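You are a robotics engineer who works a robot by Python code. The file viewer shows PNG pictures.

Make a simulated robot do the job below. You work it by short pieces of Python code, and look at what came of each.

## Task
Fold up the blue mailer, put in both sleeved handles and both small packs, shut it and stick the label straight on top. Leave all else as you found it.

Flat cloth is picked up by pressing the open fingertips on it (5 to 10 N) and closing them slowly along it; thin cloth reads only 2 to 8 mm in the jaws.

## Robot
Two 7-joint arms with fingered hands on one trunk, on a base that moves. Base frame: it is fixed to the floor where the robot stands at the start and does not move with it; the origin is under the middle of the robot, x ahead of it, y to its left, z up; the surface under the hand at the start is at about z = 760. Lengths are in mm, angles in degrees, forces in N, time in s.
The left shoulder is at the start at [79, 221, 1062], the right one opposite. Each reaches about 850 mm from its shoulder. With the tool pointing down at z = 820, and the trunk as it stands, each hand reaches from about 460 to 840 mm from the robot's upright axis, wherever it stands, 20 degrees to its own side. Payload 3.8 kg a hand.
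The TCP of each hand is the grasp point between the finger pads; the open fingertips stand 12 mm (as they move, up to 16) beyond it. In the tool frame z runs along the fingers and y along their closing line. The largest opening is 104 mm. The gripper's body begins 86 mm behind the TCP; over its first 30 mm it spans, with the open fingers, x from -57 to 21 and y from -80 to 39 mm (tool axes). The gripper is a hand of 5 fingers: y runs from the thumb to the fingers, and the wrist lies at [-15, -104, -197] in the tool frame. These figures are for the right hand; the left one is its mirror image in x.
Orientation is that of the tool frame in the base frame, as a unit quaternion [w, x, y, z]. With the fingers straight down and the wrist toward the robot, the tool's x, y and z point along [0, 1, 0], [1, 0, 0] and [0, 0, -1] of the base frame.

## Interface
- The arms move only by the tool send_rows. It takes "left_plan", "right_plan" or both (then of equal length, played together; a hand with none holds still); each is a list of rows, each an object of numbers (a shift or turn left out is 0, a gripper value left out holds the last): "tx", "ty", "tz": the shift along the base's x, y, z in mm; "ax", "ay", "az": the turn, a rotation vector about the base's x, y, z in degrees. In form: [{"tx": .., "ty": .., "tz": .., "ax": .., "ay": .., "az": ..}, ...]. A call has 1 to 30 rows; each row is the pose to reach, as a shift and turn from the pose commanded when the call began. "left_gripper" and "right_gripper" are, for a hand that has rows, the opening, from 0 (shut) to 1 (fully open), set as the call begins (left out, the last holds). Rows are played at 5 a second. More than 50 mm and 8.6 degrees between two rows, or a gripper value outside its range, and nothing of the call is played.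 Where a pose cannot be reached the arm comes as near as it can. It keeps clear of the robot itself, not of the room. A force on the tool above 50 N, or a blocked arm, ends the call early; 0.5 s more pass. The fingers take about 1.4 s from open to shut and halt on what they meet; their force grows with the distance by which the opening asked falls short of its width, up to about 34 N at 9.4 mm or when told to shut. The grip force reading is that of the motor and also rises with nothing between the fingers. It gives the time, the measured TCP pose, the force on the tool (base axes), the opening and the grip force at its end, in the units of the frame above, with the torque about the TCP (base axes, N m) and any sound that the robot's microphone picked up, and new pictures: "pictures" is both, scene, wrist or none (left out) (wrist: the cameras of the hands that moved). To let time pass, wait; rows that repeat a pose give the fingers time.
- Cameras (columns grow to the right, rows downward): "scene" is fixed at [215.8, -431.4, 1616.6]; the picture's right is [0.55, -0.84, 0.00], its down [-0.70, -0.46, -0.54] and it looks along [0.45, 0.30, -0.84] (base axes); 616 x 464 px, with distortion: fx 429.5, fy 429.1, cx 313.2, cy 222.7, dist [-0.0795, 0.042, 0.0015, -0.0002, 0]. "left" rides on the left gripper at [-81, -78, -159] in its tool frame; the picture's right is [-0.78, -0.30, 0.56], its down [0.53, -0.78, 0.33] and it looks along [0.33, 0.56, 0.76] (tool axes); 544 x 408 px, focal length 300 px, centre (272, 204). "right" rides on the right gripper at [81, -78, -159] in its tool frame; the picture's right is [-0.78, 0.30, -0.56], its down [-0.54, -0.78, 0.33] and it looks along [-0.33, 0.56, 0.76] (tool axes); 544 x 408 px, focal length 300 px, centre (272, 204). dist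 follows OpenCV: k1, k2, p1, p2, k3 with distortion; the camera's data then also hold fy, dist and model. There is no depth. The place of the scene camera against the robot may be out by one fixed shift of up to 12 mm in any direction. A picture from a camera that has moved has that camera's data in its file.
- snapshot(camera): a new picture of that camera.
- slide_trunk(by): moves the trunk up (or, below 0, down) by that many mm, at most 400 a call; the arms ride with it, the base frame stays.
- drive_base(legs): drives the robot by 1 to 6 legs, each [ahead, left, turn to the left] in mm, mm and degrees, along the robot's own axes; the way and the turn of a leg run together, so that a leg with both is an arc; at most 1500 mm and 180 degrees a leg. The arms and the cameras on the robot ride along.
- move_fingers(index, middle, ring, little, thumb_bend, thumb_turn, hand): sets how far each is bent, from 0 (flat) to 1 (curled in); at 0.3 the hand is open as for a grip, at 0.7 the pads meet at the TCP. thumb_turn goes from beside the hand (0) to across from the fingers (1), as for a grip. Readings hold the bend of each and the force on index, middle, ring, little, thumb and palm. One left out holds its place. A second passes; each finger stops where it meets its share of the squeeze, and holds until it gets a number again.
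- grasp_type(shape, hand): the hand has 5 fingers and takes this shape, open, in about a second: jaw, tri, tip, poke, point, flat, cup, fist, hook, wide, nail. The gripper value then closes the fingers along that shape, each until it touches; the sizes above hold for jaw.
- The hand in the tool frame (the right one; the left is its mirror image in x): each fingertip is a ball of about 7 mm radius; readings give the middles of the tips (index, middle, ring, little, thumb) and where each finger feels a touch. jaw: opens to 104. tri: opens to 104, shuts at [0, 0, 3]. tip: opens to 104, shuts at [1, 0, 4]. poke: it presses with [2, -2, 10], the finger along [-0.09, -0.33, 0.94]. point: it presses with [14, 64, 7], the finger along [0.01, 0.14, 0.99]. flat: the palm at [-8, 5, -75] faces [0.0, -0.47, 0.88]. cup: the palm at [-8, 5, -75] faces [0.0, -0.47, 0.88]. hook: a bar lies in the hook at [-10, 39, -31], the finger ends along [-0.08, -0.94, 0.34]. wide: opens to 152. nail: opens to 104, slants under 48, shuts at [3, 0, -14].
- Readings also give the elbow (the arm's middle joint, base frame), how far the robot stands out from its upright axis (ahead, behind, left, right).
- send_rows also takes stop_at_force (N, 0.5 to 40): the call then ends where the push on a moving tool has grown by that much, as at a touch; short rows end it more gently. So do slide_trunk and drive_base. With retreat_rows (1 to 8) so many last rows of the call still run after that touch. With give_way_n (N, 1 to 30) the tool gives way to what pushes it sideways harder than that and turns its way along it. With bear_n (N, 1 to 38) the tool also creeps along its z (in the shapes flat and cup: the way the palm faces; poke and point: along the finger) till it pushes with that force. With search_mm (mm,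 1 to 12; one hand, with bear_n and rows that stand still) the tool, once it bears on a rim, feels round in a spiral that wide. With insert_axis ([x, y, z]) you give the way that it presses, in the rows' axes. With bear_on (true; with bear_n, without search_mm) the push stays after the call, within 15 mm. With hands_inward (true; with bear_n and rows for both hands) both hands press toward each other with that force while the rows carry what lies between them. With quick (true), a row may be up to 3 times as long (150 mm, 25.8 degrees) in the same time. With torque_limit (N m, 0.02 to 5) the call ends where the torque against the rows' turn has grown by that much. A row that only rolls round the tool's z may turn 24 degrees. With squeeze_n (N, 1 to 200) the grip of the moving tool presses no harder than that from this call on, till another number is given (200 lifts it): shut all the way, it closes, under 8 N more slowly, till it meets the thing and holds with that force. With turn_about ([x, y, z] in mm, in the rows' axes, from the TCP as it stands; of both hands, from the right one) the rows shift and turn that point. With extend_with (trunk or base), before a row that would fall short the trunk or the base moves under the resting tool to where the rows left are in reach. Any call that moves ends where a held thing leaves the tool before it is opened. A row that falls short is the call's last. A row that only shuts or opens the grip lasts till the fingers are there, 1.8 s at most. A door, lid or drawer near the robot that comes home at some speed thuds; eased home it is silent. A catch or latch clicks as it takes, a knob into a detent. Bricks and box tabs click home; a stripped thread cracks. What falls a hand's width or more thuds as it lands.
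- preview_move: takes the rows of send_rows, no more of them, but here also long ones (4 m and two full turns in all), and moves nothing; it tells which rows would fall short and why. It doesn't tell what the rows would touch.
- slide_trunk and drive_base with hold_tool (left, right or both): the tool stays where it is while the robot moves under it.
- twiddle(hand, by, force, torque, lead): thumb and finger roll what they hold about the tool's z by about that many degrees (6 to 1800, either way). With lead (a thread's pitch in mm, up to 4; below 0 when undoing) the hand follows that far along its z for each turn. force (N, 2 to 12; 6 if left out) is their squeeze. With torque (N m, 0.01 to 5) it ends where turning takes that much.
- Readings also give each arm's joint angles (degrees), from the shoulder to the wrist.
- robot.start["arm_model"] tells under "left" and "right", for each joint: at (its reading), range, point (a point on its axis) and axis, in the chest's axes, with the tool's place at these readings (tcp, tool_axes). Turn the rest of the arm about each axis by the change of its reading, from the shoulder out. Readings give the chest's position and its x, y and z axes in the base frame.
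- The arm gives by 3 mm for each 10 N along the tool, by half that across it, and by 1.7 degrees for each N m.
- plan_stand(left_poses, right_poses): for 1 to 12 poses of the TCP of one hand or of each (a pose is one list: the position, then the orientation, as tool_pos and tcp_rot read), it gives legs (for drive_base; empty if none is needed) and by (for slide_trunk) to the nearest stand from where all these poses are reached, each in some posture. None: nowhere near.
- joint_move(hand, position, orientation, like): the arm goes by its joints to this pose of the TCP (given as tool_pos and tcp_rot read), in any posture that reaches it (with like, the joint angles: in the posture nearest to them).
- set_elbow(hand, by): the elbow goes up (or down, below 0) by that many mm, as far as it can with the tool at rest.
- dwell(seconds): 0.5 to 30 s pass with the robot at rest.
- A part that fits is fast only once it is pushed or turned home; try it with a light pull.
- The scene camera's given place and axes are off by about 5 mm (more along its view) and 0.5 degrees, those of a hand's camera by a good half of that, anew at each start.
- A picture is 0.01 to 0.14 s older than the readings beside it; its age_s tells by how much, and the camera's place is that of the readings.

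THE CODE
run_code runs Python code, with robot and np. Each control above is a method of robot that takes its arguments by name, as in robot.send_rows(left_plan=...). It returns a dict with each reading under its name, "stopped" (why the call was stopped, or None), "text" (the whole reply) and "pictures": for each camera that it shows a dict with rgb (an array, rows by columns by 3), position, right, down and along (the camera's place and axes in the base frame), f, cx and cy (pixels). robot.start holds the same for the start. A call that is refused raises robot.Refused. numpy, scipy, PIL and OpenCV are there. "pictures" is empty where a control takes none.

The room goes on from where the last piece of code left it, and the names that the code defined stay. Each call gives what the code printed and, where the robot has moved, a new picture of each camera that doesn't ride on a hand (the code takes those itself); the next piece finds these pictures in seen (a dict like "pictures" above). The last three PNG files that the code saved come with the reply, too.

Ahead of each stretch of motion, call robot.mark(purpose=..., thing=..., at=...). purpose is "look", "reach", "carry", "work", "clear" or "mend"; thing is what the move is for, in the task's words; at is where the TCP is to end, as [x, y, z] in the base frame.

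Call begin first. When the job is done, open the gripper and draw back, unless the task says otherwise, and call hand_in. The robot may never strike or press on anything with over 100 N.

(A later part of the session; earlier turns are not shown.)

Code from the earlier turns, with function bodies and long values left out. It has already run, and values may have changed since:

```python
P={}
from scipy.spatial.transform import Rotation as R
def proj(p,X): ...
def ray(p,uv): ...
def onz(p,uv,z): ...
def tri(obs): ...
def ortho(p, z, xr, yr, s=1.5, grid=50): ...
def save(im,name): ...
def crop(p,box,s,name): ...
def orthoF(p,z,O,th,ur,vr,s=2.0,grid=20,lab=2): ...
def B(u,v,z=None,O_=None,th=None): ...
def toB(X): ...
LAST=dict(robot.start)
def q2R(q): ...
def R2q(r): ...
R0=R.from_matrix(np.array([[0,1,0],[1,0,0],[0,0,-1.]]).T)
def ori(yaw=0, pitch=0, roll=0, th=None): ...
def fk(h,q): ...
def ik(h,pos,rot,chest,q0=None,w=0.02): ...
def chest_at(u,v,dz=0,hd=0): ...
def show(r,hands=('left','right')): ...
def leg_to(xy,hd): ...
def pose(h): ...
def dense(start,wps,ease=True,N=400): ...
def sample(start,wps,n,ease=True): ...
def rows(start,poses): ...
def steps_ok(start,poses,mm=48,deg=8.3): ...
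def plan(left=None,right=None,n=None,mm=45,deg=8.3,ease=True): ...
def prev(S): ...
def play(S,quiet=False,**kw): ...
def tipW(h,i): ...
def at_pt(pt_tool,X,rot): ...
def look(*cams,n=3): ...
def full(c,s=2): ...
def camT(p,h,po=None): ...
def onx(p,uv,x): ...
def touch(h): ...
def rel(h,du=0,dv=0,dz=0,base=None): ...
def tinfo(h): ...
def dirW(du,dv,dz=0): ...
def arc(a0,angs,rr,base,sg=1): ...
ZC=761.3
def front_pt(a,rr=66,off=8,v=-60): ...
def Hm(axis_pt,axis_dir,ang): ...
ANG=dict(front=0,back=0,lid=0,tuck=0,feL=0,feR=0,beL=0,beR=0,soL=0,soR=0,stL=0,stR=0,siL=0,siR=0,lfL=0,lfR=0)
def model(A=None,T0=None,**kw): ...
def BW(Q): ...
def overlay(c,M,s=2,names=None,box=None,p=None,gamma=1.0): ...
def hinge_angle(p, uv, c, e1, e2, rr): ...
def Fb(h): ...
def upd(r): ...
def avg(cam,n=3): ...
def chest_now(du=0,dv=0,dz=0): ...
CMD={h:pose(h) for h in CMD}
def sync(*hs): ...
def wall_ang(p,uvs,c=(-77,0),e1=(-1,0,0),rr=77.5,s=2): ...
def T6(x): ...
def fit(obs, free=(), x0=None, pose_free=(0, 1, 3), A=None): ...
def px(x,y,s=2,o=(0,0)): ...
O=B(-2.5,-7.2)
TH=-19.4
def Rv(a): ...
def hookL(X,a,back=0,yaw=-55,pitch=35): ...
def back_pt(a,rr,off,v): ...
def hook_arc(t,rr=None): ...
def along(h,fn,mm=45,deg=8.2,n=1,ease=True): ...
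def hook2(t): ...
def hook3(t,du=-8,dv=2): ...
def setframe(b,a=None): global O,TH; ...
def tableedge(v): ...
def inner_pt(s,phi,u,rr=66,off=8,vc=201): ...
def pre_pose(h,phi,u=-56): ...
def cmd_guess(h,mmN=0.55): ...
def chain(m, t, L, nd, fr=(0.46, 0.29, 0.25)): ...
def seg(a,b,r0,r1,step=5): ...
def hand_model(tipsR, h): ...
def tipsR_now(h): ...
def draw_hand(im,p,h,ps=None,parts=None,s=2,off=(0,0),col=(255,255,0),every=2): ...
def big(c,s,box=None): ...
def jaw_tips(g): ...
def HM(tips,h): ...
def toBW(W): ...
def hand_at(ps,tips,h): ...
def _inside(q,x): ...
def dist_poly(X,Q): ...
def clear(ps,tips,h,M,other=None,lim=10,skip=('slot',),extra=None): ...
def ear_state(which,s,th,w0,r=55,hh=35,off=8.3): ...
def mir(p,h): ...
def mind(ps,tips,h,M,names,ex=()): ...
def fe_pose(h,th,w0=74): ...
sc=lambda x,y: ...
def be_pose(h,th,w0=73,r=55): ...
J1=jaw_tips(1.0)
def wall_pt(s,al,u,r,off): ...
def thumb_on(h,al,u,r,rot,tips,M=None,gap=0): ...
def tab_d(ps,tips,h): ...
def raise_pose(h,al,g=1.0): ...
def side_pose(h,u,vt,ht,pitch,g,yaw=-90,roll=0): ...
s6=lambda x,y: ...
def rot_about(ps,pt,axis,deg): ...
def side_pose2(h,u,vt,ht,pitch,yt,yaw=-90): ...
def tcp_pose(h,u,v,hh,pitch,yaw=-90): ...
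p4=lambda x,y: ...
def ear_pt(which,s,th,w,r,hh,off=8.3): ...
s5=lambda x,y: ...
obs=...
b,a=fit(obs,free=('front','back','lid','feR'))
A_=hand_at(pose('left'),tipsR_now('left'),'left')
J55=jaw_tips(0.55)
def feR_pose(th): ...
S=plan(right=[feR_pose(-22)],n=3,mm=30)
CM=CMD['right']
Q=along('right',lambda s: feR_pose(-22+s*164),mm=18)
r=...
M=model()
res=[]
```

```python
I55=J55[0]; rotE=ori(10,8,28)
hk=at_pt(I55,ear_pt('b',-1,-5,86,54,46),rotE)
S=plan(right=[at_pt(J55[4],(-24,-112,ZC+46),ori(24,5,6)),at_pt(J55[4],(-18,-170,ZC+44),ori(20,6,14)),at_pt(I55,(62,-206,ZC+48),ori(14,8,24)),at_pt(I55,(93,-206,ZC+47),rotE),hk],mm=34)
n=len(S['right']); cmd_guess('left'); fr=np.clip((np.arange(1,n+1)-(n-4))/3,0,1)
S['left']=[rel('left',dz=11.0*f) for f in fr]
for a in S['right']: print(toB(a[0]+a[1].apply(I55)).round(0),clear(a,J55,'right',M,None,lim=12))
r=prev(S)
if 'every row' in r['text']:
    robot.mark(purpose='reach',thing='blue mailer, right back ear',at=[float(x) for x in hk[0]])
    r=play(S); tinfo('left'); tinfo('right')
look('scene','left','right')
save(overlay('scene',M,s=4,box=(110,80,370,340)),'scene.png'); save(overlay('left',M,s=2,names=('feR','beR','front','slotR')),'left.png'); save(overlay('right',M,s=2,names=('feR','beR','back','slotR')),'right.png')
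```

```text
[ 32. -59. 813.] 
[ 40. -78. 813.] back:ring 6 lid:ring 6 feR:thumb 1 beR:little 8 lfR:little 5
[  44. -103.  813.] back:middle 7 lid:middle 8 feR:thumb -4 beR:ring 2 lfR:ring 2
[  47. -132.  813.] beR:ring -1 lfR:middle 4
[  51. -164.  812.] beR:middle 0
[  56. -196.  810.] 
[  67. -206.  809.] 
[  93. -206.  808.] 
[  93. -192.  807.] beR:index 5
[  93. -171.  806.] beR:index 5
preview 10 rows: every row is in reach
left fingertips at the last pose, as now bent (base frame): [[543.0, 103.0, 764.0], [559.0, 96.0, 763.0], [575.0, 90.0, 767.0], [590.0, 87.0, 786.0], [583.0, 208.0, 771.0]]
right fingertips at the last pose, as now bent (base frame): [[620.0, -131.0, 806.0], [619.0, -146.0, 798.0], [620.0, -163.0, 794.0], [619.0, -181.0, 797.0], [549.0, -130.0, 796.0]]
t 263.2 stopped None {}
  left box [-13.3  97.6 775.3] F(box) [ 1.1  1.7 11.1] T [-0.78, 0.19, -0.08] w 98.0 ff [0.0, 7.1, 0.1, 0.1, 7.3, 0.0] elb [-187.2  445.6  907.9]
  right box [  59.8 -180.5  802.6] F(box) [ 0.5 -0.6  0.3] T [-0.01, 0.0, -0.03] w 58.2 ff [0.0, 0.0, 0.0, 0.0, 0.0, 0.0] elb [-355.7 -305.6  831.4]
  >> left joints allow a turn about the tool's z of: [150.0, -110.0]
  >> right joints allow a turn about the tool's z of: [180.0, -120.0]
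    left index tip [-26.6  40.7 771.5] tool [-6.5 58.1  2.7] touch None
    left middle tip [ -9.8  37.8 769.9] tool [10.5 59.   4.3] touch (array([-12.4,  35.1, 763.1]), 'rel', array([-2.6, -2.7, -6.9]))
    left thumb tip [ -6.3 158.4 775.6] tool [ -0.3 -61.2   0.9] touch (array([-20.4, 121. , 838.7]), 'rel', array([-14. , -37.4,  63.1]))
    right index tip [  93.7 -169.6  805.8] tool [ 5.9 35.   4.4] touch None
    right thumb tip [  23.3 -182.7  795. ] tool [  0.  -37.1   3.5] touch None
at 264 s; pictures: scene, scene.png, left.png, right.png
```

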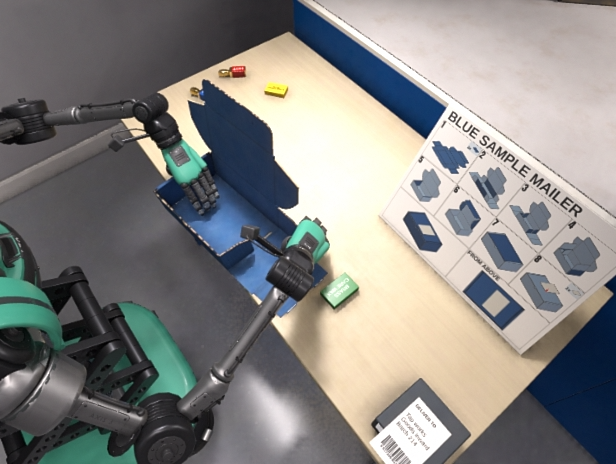

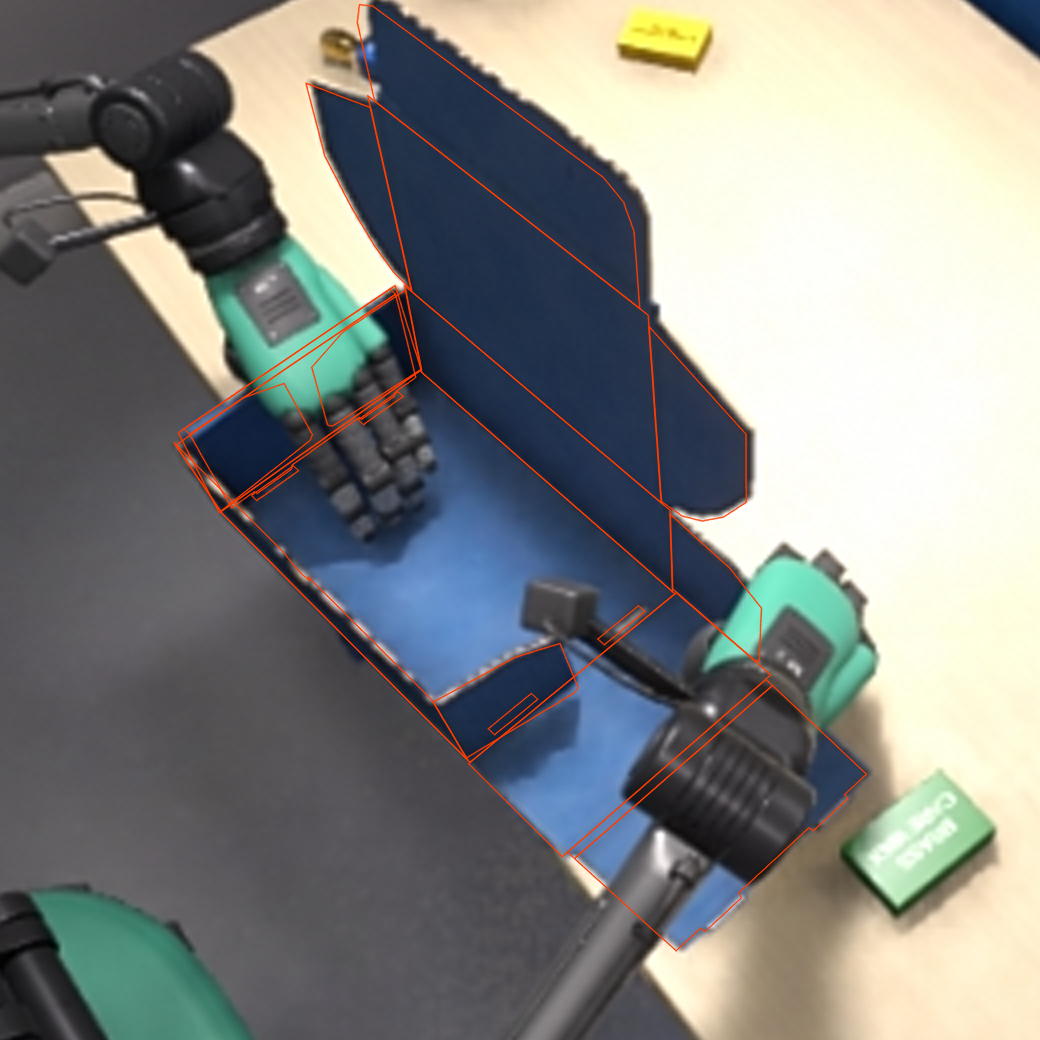

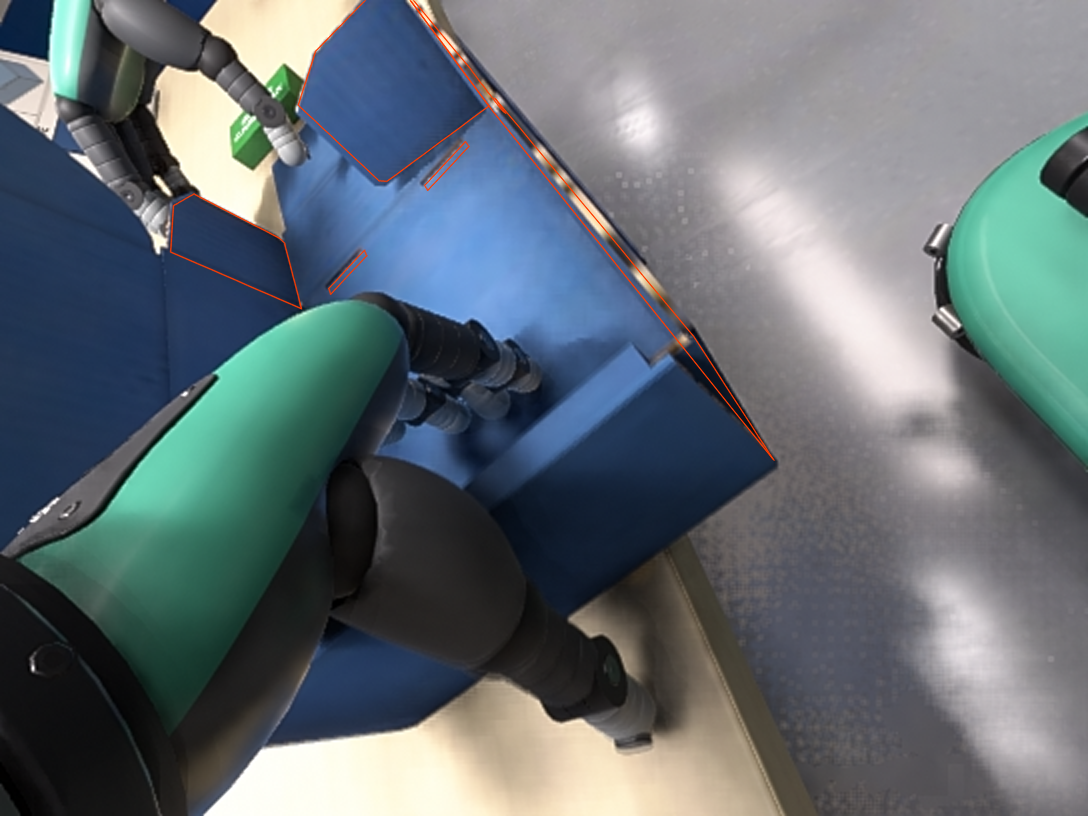

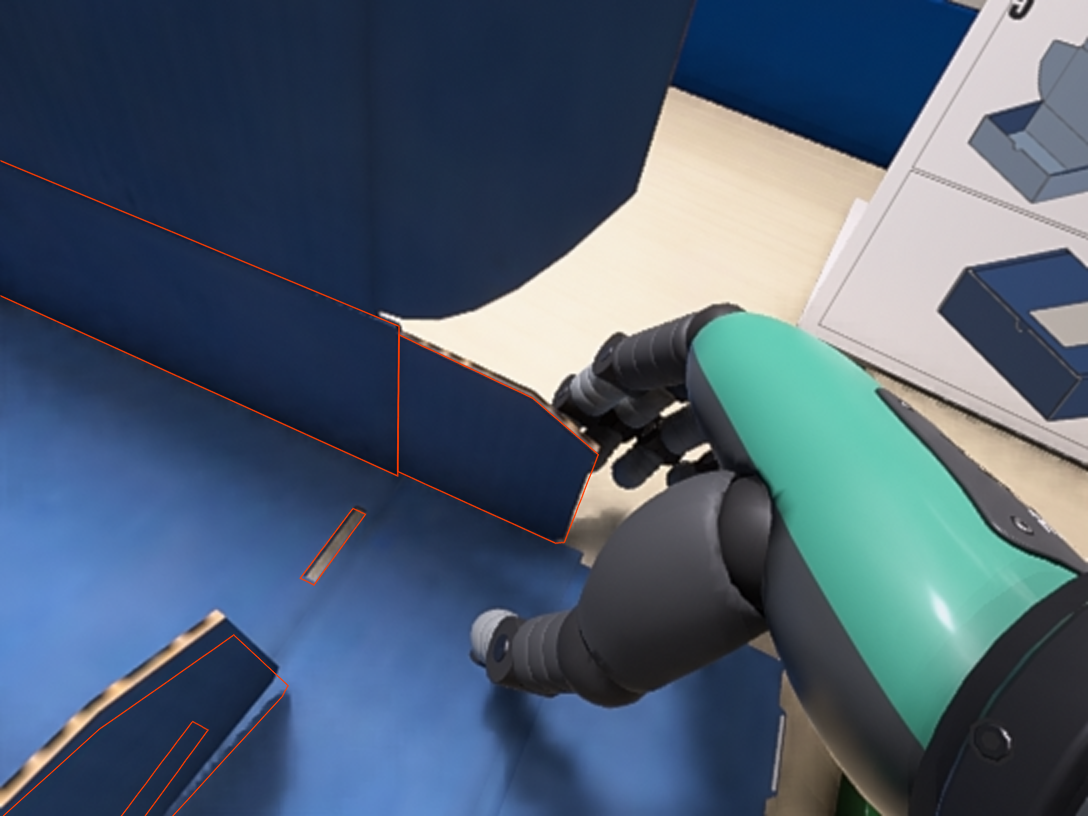

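```python
sync('left')
R_=[rel('right',du=du,dv=dv) for du,dv in ((0,0),(-3,0),(-9,0),(-18,0.3),(-28,0.8),(-38,1.3),(-45,1.8),(-48,2))]
L_=[rel('left',dz=z) for z in (7,11,11,11,11,11,11,11)]
robot.mark(purpose='mend',thing='blue mailer, turn it back over the table edge',at=[float(x) for x in R_[-1][0]])
r=play({'left':L_,'right':R_}); sync('left'); tinfo('left'); tinfo('right')
look('scene','left','right')
M2=model(T0=T6([-14,0,0,-7.3,0,0]))
save(overlay('scene',M2,s=4,box=(110,80,370,340)),'scene.png'); full('left'); full('right')
```

```text
t 266.4 stopped None {}
  left box [-14.1  99.6 780.9] F(box) [-0.2  1.   1.1] T [-0.01, 0.01, 0.01] w 97.4 ff [0.1, 0.1, 0.0, 0.1, 0.2, 0.1] elb [-183.7  446.7  912.2]
  right box [  12.3 -178.8  802.3] F(box) [0.1 0.1 0.1] T [-0.03, 0.04, -0.03] w 58.0 ff [0.2, 0.0, 0.0, 0.0, 0.0, 0.0] elb [-403.4 -313.3  828.1]
  >> left joints allow a turn about the tool's z of: [150.0, -110.0]
  >> right joints allow a turn about the tool's z of: [160.0, -180.0]
    left index tip [-27.4  42.9 775.5] tool [-6.5 58.1  2.7] touch None
    left thumb tip [ -7.3 158.2 781.4] tool [ -0.2 -58.9   2.2] touch None
    right index tip [  46.7 -168.   805.6] tool [ 5.8 35.5  4.2] touch None
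    right thumb tip [ -24.1 -180.9  794.8] tool [  0.  -37.1   3.5] touch None
at 267 s; pictures: scene, scene.png, left.png, right.png
```

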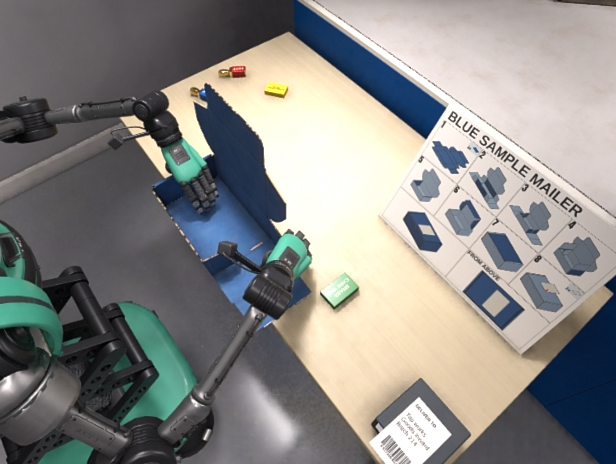

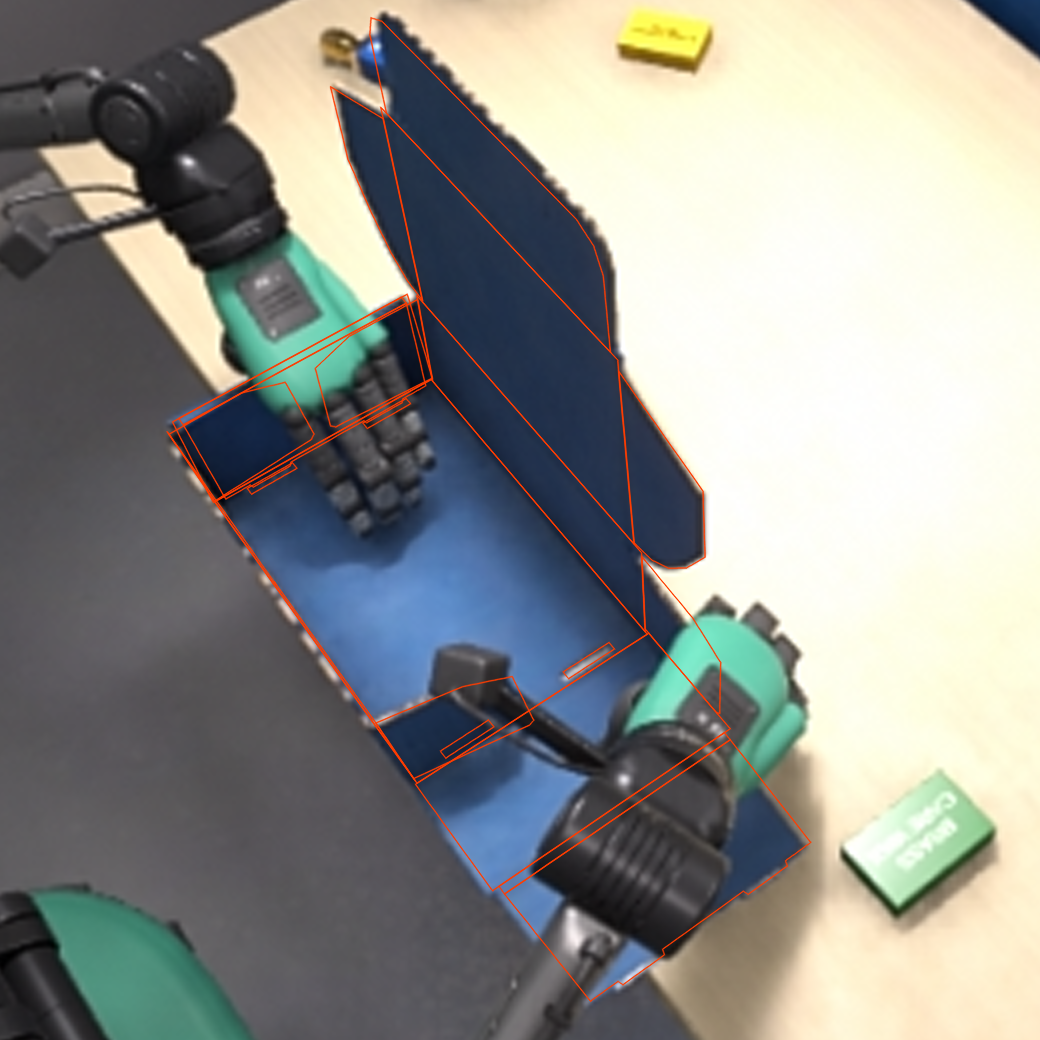

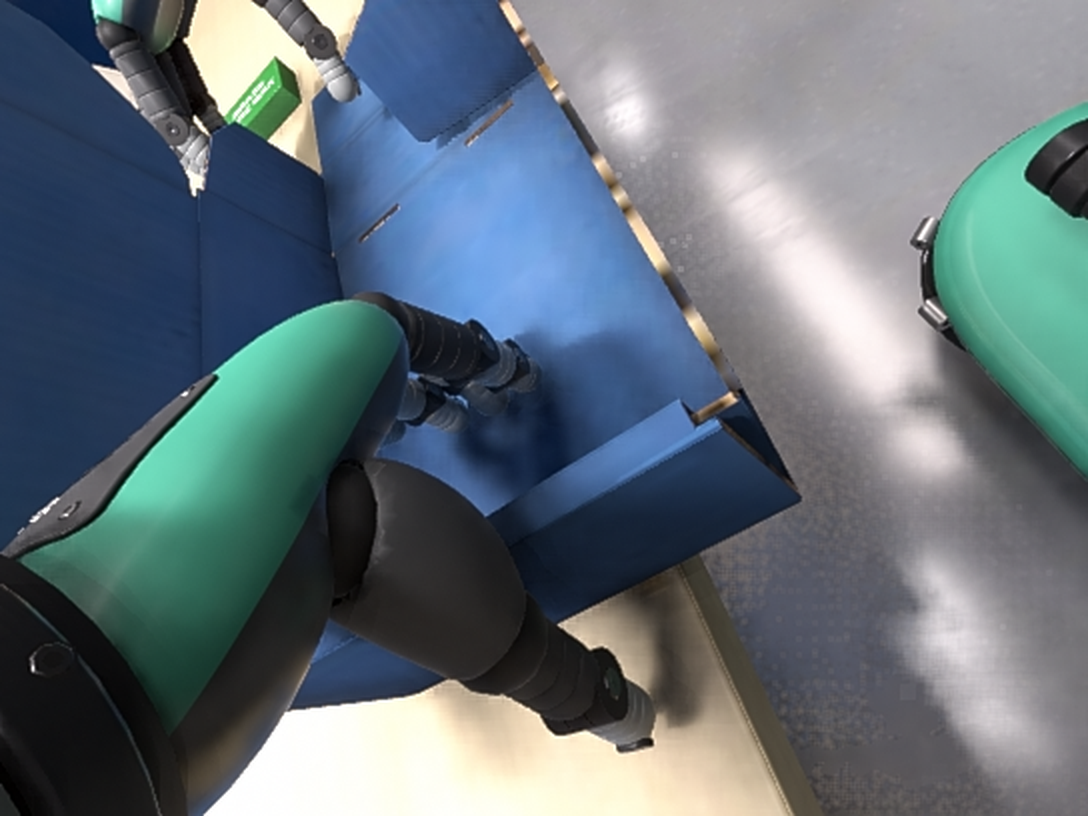

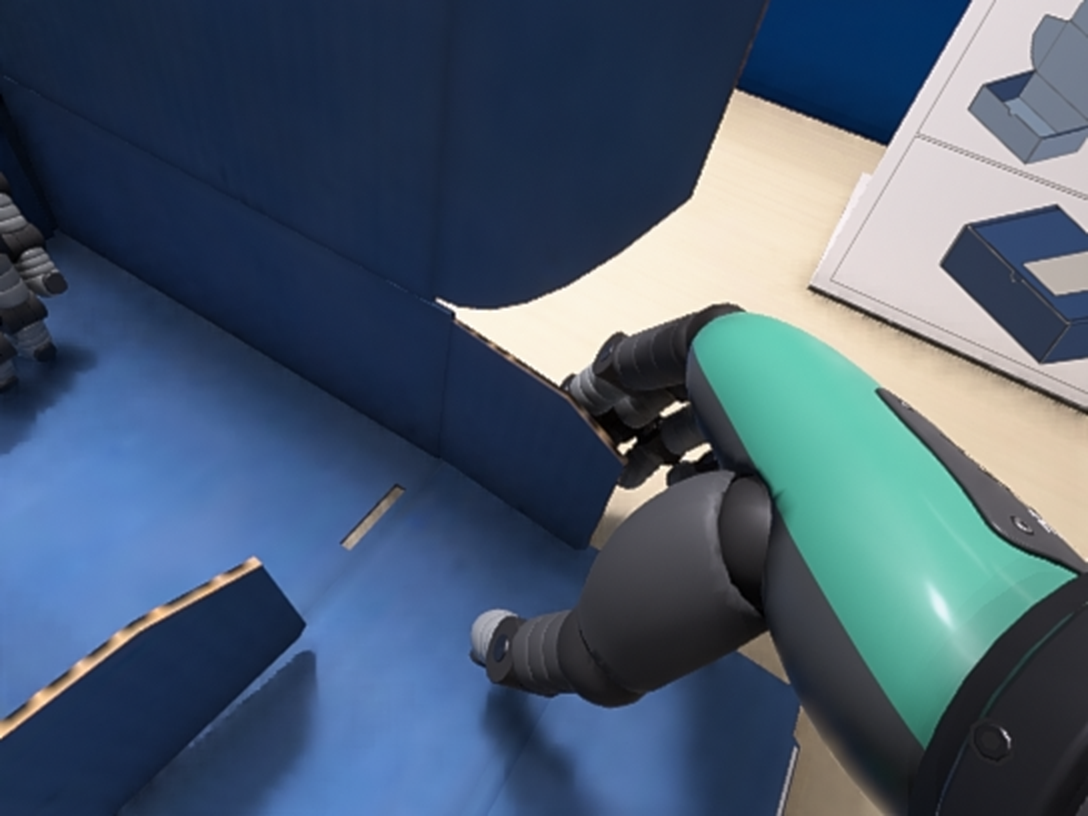

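```python
import inspect
print(O, TH)
setframe(np.array([-14,0,0,-7.3,0,0]))
print(O, TH)
print(ANG)
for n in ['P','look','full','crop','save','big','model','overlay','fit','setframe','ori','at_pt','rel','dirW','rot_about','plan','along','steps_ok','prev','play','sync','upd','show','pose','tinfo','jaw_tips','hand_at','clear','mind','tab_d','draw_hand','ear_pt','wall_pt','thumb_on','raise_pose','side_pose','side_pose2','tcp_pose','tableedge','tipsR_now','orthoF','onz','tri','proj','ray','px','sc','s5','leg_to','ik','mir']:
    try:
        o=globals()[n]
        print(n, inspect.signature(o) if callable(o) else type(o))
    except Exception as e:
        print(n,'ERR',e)
print([tableedge(v) for v in (-280,-200,-120,0,120)])
```

```text
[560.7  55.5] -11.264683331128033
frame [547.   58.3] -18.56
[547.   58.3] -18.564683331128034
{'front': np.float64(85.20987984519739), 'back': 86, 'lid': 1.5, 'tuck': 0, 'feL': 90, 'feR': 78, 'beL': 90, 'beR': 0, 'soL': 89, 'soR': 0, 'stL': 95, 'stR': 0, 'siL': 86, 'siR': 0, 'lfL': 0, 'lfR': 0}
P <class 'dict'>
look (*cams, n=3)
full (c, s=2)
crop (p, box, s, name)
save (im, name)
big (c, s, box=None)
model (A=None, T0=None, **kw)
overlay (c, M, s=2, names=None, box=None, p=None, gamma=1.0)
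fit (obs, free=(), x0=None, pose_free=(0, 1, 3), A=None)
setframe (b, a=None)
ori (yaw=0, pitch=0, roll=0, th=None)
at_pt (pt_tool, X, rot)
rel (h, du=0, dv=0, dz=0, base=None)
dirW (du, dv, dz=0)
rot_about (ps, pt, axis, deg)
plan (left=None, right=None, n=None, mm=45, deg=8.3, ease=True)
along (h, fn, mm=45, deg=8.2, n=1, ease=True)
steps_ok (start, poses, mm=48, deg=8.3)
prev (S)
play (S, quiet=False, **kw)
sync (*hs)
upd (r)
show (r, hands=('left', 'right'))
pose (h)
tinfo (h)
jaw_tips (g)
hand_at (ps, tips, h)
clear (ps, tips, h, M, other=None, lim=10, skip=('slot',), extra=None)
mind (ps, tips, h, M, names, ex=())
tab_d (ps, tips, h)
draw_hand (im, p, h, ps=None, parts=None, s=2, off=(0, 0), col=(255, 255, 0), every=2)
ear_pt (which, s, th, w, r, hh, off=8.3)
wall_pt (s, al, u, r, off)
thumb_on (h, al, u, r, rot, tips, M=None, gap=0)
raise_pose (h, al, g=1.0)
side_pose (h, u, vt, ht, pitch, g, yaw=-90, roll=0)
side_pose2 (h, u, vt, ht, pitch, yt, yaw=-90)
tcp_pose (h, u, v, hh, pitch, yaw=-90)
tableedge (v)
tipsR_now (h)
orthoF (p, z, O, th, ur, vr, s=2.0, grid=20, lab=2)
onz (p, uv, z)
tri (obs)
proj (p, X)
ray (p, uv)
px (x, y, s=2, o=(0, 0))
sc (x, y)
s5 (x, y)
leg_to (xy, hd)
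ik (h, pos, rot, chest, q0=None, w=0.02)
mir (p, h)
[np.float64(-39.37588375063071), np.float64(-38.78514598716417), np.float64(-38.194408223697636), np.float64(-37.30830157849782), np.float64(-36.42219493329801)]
at 267 s; pictures: none, as the robot has not moved
```

```python
look('scene','left','right')
ANG['beR']=10; ANG['feR']=80
M=model(ANG)
print(M.keys())
save(overlay('scene',M,4,None,(80,60,400,340)),'a.png')
save(overlay('right',M,2),'b.png')
save(overlay('left',M,2),'c.png')
for h in ('left','right'):
    print(h, toB(CMD[h][0]) if not isinstance(CMD[h],dict) else CMD[h]); tinfo(h)
show(LAST)
```

```text
dict_keys(['base', 'front', 'back', 'lid', 'tuck', 'feL', 'beL', 'soL', 'stL', 'siL', 'lfL', 'slotLa', 'slotLb', 'feR', 'beR', 'soR', 'stR', 'siR', 'lfR', 'slotRa', 'slotRb'])
left [-12.7  98.8 780.9]
    left index tip [-18.8  40.9 775.5] tool [-6.5 58.1  2.7] touch None
    left thumb tip [-13.4 157.8 781.4] tool [ -0.2 -58.9   2.2] touch None
right [  47.4 -175.2  802.1]
    right index tip [  81.6 -158.9  805.6] tool [ 5.8 35.5  4.2] touch None
    right thumb tip [  12.9 -180.7  794.8] tool [  0.  -37.1   3.5] touch None
t 266.4 stopped None {'heard': 'click, click'}
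  left box [-12.7  98.8 780.9] F(box) [-0.3  0.9  1.1] T [-0.01, 0.01, 0.01] w 97.4 ff [0.1, 0.1, 0.0, 0.1, 0.2, 0.1] elb [-225.1  421.5  912.2]
  right box [  48.8 -174.   802.3] F(box) [0.1 0.1 0.1] T [-0.03, 0.04, -0.03] w 58.0 ff [0.2, 0.0, 0.0, 0.0, 0.0, 0.0] elb [-346.5 -360.2  828.1]
at 269 s; pictures: a.png, b.png, c.png
```

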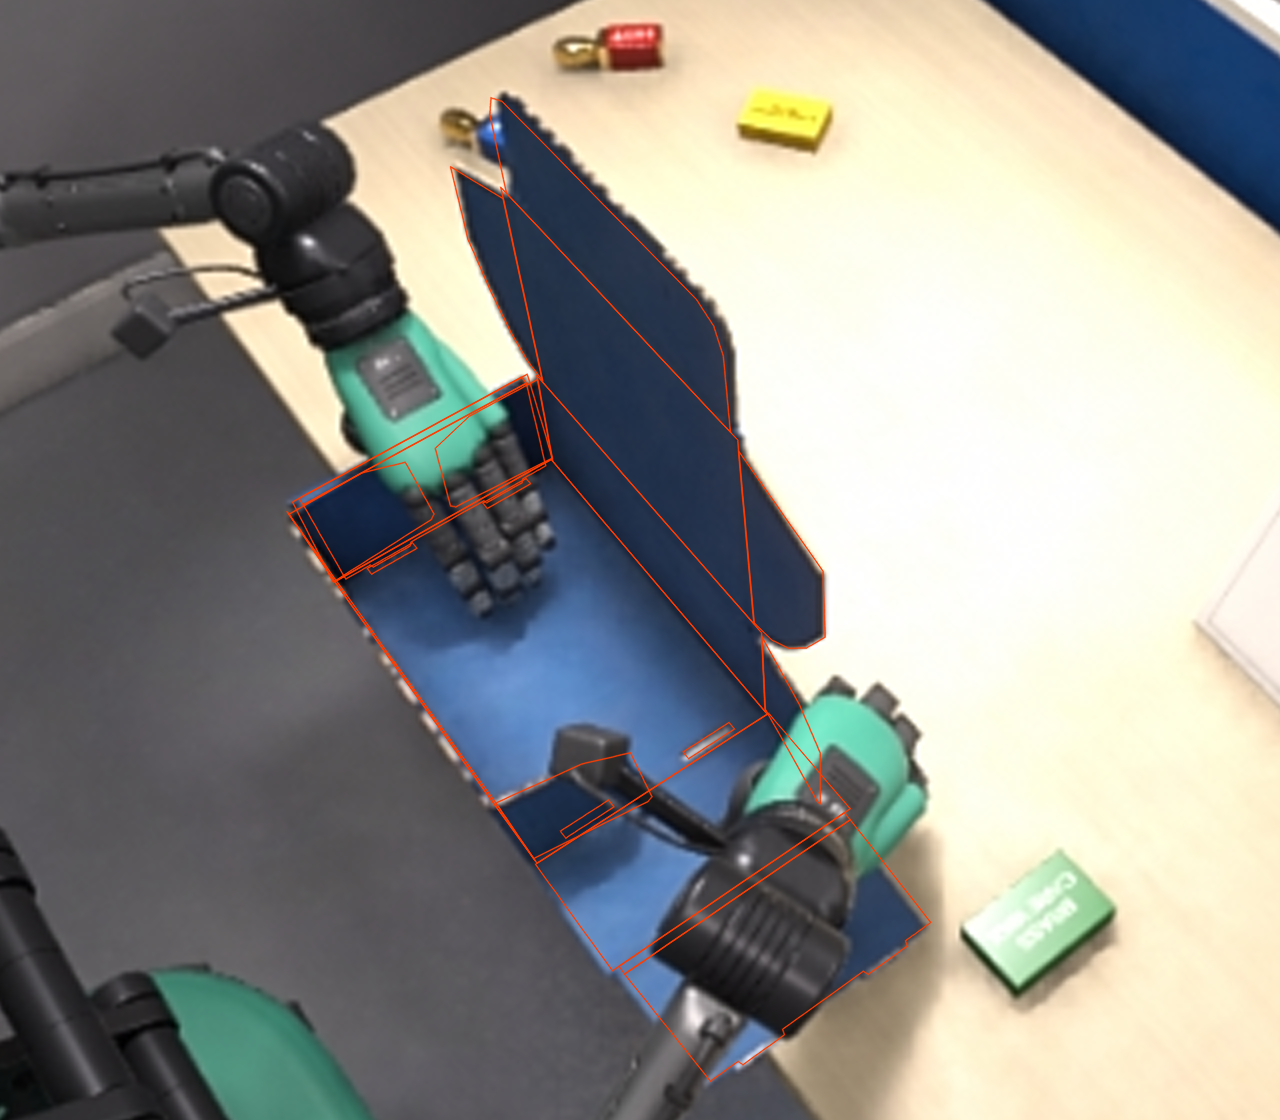

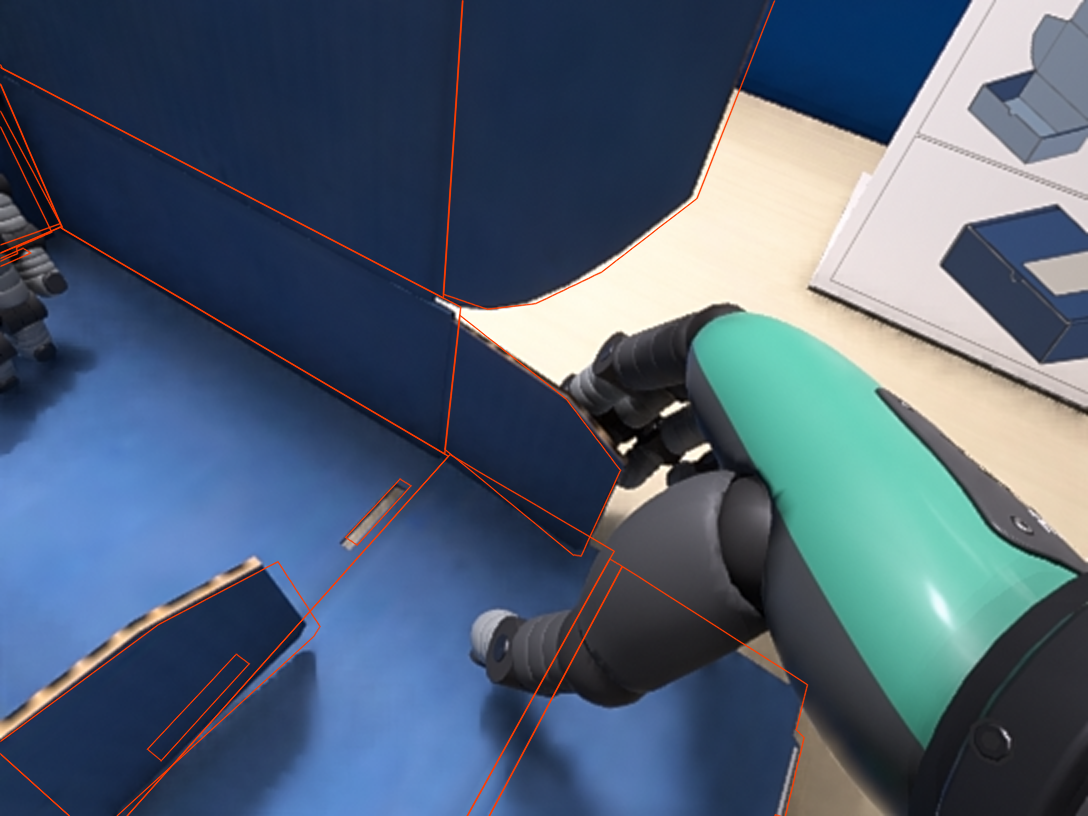

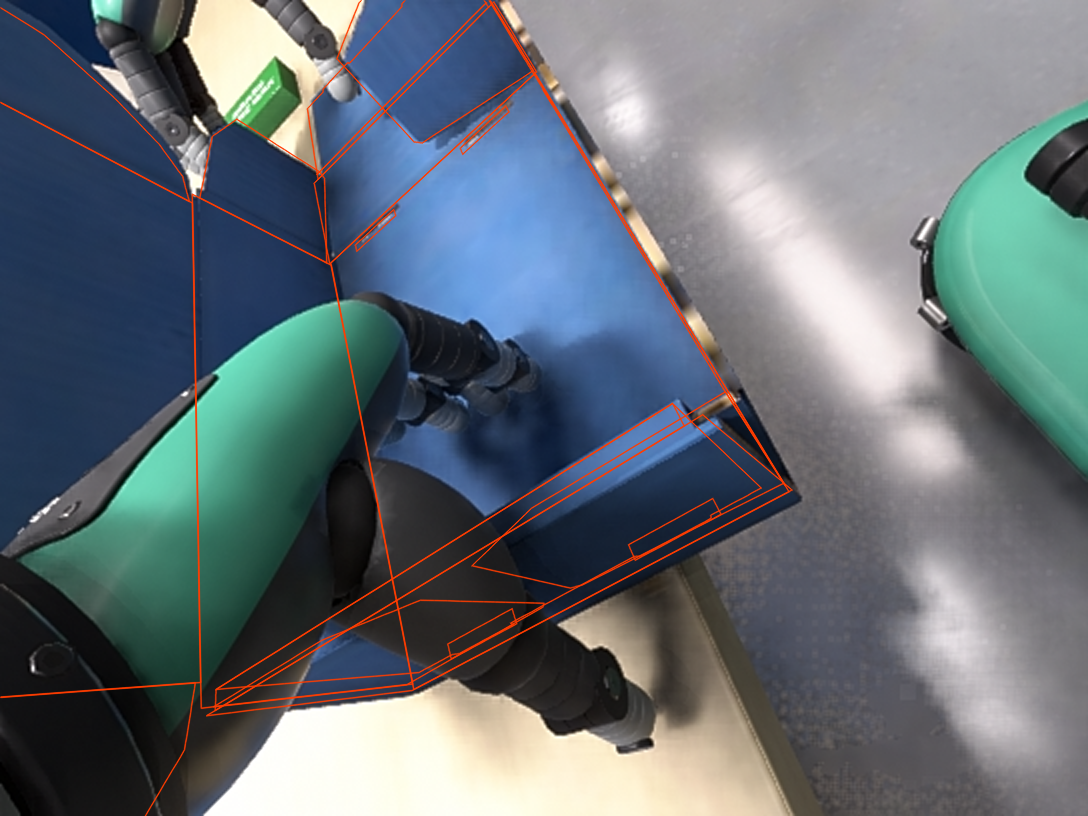

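```python
import dis
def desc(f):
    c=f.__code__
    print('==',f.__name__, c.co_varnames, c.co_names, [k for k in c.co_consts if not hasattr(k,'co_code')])
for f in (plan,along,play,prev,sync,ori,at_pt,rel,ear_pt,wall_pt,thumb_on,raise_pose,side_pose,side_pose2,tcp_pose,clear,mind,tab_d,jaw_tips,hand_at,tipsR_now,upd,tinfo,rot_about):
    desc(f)
print(CMD['left'], type(CMD['left'][1]))
print(jaw_tips(1.0)); print(jaw_tips(0.55)); print(tipsR_now('right'))
print(LAST.keys())
```

```text
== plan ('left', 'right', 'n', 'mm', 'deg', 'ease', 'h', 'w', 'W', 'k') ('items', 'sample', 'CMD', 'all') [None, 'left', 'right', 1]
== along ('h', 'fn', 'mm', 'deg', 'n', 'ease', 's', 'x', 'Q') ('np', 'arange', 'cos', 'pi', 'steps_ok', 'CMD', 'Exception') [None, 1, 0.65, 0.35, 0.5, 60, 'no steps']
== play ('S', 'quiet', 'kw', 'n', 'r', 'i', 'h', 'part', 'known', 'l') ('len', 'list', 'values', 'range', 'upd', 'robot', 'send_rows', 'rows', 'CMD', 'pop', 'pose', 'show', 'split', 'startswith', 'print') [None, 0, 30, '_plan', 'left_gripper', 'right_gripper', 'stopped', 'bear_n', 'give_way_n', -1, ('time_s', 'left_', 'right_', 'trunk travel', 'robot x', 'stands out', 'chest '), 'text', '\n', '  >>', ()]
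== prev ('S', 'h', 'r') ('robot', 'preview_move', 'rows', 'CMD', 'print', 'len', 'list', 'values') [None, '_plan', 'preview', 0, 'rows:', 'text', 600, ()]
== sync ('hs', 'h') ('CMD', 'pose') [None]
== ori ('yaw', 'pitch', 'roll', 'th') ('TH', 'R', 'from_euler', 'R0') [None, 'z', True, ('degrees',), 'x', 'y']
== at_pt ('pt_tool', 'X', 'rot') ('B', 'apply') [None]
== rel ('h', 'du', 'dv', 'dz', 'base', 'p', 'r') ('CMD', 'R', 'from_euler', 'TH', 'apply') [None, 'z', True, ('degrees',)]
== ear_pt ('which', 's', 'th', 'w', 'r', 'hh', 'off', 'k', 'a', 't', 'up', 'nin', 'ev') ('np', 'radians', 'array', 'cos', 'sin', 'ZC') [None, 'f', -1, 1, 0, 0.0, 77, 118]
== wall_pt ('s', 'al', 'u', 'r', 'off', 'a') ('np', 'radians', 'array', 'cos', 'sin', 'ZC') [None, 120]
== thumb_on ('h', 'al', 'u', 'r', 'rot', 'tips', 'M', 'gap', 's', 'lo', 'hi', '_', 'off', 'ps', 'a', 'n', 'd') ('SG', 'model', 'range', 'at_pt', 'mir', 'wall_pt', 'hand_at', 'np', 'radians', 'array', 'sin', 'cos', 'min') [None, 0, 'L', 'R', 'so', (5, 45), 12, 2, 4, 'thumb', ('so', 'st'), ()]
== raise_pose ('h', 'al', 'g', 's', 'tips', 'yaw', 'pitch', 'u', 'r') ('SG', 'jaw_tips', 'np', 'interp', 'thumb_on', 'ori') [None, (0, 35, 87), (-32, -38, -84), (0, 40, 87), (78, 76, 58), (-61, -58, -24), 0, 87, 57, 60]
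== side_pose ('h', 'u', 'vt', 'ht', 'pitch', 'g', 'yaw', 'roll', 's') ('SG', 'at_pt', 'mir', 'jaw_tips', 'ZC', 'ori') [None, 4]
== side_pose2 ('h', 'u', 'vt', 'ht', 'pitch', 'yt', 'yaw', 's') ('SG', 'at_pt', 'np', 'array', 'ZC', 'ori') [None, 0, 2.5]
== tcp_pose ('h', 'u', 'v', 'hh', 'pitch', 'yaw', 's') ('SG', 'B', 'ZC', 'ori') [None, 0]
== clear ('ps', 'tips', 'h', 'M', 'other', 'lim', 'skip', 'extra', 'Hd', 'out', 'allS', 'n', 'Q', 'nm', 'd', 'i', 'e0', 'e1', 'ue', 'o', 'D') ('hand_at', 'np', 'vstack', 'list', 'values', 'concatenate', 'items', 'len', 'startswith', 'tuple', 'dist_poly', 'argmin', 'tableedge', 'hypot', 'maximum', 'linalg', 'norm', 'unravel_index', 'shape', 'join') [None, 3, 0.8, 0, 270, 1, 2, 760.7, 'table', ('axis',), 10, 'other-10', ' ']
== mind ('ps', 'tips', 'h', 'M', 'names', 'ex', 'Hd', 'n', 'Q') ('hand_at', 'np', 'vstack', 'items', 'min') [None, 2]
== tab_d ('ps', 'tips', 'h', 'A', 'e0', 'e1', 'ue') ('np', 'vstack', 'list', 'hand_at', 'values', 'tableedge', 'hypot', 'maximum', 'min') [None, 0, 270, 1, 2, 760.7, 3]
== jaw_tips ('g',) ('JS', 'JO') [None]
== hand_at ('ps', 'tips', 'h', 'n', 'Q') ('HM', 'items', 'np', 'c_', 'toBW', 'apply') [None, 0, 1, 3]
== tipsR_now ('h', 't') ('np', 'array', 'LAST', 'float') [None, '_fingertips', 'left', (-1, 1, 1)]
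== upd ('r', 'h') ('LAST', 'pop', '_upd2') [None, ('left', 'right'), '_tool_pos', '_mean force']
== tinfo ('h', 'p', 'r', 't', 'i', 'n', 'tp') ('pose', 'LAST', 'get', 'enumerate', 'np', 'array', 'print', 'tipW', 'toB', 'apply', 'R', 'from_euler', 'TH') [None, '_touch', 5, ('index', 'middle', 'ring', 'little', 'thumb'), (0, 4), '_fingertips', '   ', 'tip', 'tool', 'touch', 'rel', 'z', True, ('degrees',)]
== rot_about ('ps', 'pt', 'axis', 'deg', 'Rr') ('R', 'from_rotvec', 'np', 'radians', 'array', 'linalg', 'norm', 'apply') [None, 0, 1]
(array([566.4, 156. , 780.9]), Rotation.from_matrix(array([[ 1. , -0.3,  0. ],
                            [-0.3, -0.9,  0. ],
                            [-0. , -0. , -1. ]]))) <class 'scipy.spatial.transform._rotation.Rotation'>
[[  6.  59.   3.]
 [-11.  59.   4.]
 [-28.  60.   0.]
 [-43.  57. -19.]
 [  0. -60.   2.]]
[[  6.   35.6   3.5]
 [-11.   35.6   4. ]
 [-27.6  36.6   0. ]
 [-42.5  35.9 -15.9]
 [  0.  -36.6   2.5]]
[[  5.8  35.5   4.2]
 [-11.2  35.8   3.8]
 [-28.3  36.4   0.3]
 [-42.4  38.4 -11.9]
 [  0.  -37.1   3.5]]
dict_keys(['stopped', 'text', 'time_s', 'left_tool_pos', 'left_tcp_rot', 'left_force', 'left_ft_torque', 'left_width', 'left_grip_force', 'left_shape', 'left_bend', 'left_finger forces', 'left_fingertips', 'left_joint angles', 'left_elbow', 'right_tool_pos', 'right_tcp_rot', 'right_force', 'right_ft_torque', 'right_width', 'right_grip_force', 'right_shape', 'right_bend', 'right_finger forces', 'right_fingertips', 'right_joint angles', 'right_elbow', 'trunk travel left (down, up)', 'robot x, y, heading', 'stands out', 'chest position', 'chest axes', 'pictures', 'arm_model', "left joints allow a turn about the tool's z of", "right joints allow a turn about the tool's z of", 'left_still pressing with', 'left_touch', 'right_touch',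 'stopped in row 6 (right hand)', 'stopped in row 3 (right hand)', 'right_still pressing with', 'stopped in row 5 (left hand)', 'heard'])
at 269 s; pictures: none, as the robot has not moved
```

```python
def ear_need(ps,tips,which,h='right',lo=0):
    # largest ear angle at which the hand still touches it (sweep from the folded end)
    nm=('be' if which=='b' else 'fe')+('R' if h=='right' else 'L')
    for th in range(176,lo,-2):
        Mx=model(ANG,**{nm:th})
        if mind(ps,tips,h,Mx,[nm])<0.5: return th
    return None
ANG['feR']=83
J95=jaw_tips(0.95)
print(pose('right')[0], CMD['right'][0])
r=CMD['right'][1]
print((R.from_euler('z',-TH,degrees=True)*r*R0.inv()).as_euler('ZYX',degrees=True))
for u0,pit,rol in ((0,0,0),(-2,0,8),(0,4,8)):
  print('---',u0,pit,rol)
  for v in (-168,-150,-130,-118,-100,-85,-72,-65):
    ps=(B(u0,v,ZC+48),ori(0,pit,rol))
    Mx=model(ANG); Mx={k:Mx[k] for k in Mx if k not in('feR','beR')}
    print(v,'back',ear_need(ps,J95,'b'),'front',ear_need(ps,J95,'f'),clear(ps,J95,'right',Mx,lim=14))
```

```text
[ 537.9 -122.2  802.3] [ 536.2 -122.9  802.1]
[13.5 -7.1 28.2]
--- 0 0 0
-168 back 44 front 40 
-150 back 64 front 58 
-130 back 100 front 92 lfR:middle 11
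-118 back 124 front 118 back:middle 10 lfR:middle 9
-100 back 148 front 144 back:middle 7 lid:middle 9 lfR:middle 9
-85 back 164 front 156 back:middle 7 lid:middle 9 lfR:ring 10
-72 back 170 front 162 back:middle 7 lid:middle 9 lfR:ring 13
-65 back 172 front 164 back:middle 7 lid:middle 9
--- -2 0 8
-168 back 42 front 36 
-150 back 60 front 52 
-130 back 96 front 84 lfR:middle 14
-118 back 120 front 114 front:thumb 13 back:middle 13 lfR:middle 12
-100 back 146 front 146 front:thumb 13 back:middle 8 lid:middle 11 lfR:middle 11
-85 back 158 front 158 front:thumb 13 back:middle 8 lid:middle 11 lfR:ring 13
-72 back 166 front 164 front:thumb 13 back:middle 8 lid:middle 11
-65 back 168 front 166 front:thumb 13 back:middle 8 lid:middle 11
--- 0 4 8
-168 back 40 front 36 
-150 back 58 front 54 
-130 back 94 front 86 lfR:middle 14
-118 back 122 front 114 back:middle 13 lfR:middle 12
-100 back 146 front 144 back:middle 8 lid:middle 10 lfR:middle 11
-85 back 158 front 156 back:middle 8 lid:middle 10 lfR:ring 12
-72 back 166 front 162 back:middle 8 lid:middle 10 lfR:ring 13
-65 back 168 front 164 back:middle 8 lid:middle 10
at 269 s; pictures: none, as the robot has not moved
```

```python
W=[(B(26,-178,ZC+43),ori(10,3,26)),(B(4,-172,ZC+46),ori(4,1,14)),(B(-1,-150,ZC+48),ori(0,0,5)),(B(-1,-74,ZC+48),ori(0,0,4))]
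S=plan(right=W,mm=16,deg=6)
print(type(S),len(S['right']))
Mx=model(ANG); Mx={k:Mx[k] for k in Mx if k not in('feR','beR')}
for i,ps in enumerate(S['right']):
    g=min(0.95,0.55+0.2*(i+1)/1.4)
    t=jaw_tips(g)
    print(i,toB(ps[0]),round(g,2),'back',ear_need(ps,t,'b'),'front',ear_need(ps,t,'f'),clear(ps,t,'right',Mx,lim=12))
prev(S)
```

```text
<class 'dict'> 16
0 [  41.6 -176.3  802.7] 0.69 back 6 front None 
1 [  34.9 -177.3  803.3] 0.84 back 6 front None 
2 [  28.2 -177.9  804. ] 0.95 back 10 front None 
3 [  22.1 -177.9  804.8] 0.95 back 16 front None 
4 [  16.1 -177.1  805.5] 0.95 back 22 front 36 
5 [  10.5 -175.6  806.2] 0.95 back 28 front 34 
6 [   5.9 -173.5  806.9] 0.95 back 32 front 34 
7 [   3.  -170.6  807.6] 0.95 back 36 front 34 
8 [   0.7 -164.4  808.5] 0.95 back 44 front 38 
9 [  -0.8 -155.6  809.2] 0.95 back 54 front 48 
10 [  -1.  -145.3  809.3] 0.95 back 68 front 60 
11 [  -1.  -132.1  809.3] 0.95 back 92 front 82 
12 [  -1.  -117.   809.3] 0.95 back 124 front 116 back:middle 11 lfR:middle 11
13 [  -1.  -101.4  809.3] 0.95 back 146 front 144 back:middle 7 lid:middle 10 lfR:middle 10
14 [ -1.  -86.8 809.3] 0.95 back 160 front 156 back:middle 7 lid:middle 10 lfR:ring 12
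15 [ -1.  -74.  809.3] 0.95 back 168 front 162 back:middle 7 lid:middle 10
preview 16 rows: every row is in reach
right fingertips at the last pose, as now bent (base frame): [[560.0, -18.0, 806.0], [554.0, -33.0, 805.0], [550.0, -50.0, 808.0], [546.0, -65.0, 819.0], [489.0, 0.0, 807.0]]
at 269 s; pictures: scene
```

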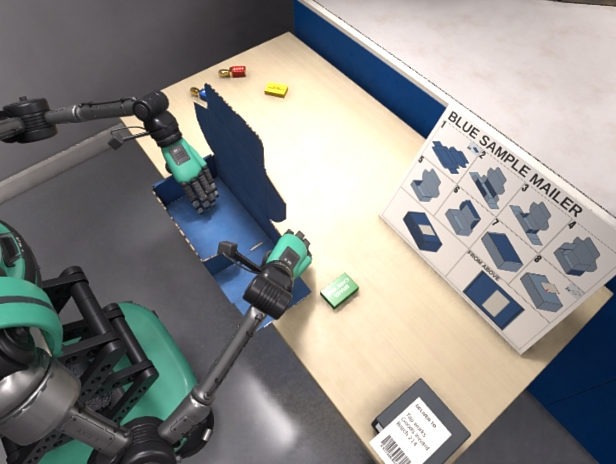

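```python
pl=rel('left',0,0,-6)
robot.mark(purpose='work',thing='hold the mailer floor down',at=[float(x) for x in pl[0]])
r=play({'left':[rel('left',0,0,-4),pl,pl,pl]},bear_n=26,bear_on=True)
if not r['stopped']:
    robot.mark(purpose='work',thing='fold the right ears of the mailer in',at=[float(x) for x in W[-1][0]])
    S=plan(right=W,mm=18,deg=6)
    S['right']+= [S['right'][-1]]*2
    r=play(S,right_gripper=0.95)
    tinfo('right')
look('scene','left','right')
M=model(ANG,feR=160,beR=164)
save(overlay('right',M,2),'b.png')
save(overlay('left',M,2),'c.png')
```

```text
t 270.2 stopped None {}
  left box [-12.7  98.4 773.7] F(box) [ 1.1  5.6 23.6] T [-1.08, 0.3, -0.1] w 100.4 ff [0.0, 18.4, 0.0, 0.1, 5.3, 0.0] elb [-229.6  423.1  905.9]
  right box [  47.5 -173.6  802. ] F(box) [ 1.1 -0.4 -0.3] T [0.01, 0.01, -0.01] w 58.3 ff [0.4, 0.1, 0.0, 0.0, 0.1, 0.1] elb [-346.5 -360.2  828.1]
  >> left joints allow a turn about the tool's z of: [150.0, -120.0]
t 274.7 stopped None {}
  left box [-10.7  97.8 773.7] F(box) [-1.2  6.7 25.5] T [-1.63, 0.43, -0.14] w 99.8 ff [0.1, 22.9, 0.0, 0.0, 4.8, 0.0] elb [-233.   425.   907.1]
  right box [  0.8 -73.6 809.3] F(box) [-1.2 -0.5  0.2] T [-0.02, -0.01, 0.05] w 94.2 ff [0.1, 1.4, 0.0, 0.0, 0.5, 0.1] elb [-276.6 -315.6  829.6]
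  >> right joints allow a turn about the tool's z of: [30.0, -230.0]
    right index tip [ 54.  -67.6 805.5] tool [ 6.2 53.2  4.3] touch None
    right middle tip [ 56.2 -84.1 804.7] tool [-10.3  55.5   3.9] touch (array([ 73.2, -84.6, 819.4]), 'rel', array([17. , -0.5, 14.6]))
    right thumb tip [-57.5 -73.5 807.2] tool [ -0.5 -58.3   2. ] touch (array([-64. , -69. , 802.2]), 'rel', array([-6.5,  4.5, -5. ]))
at 275 s; pictures: scene, b.png, c.png
```

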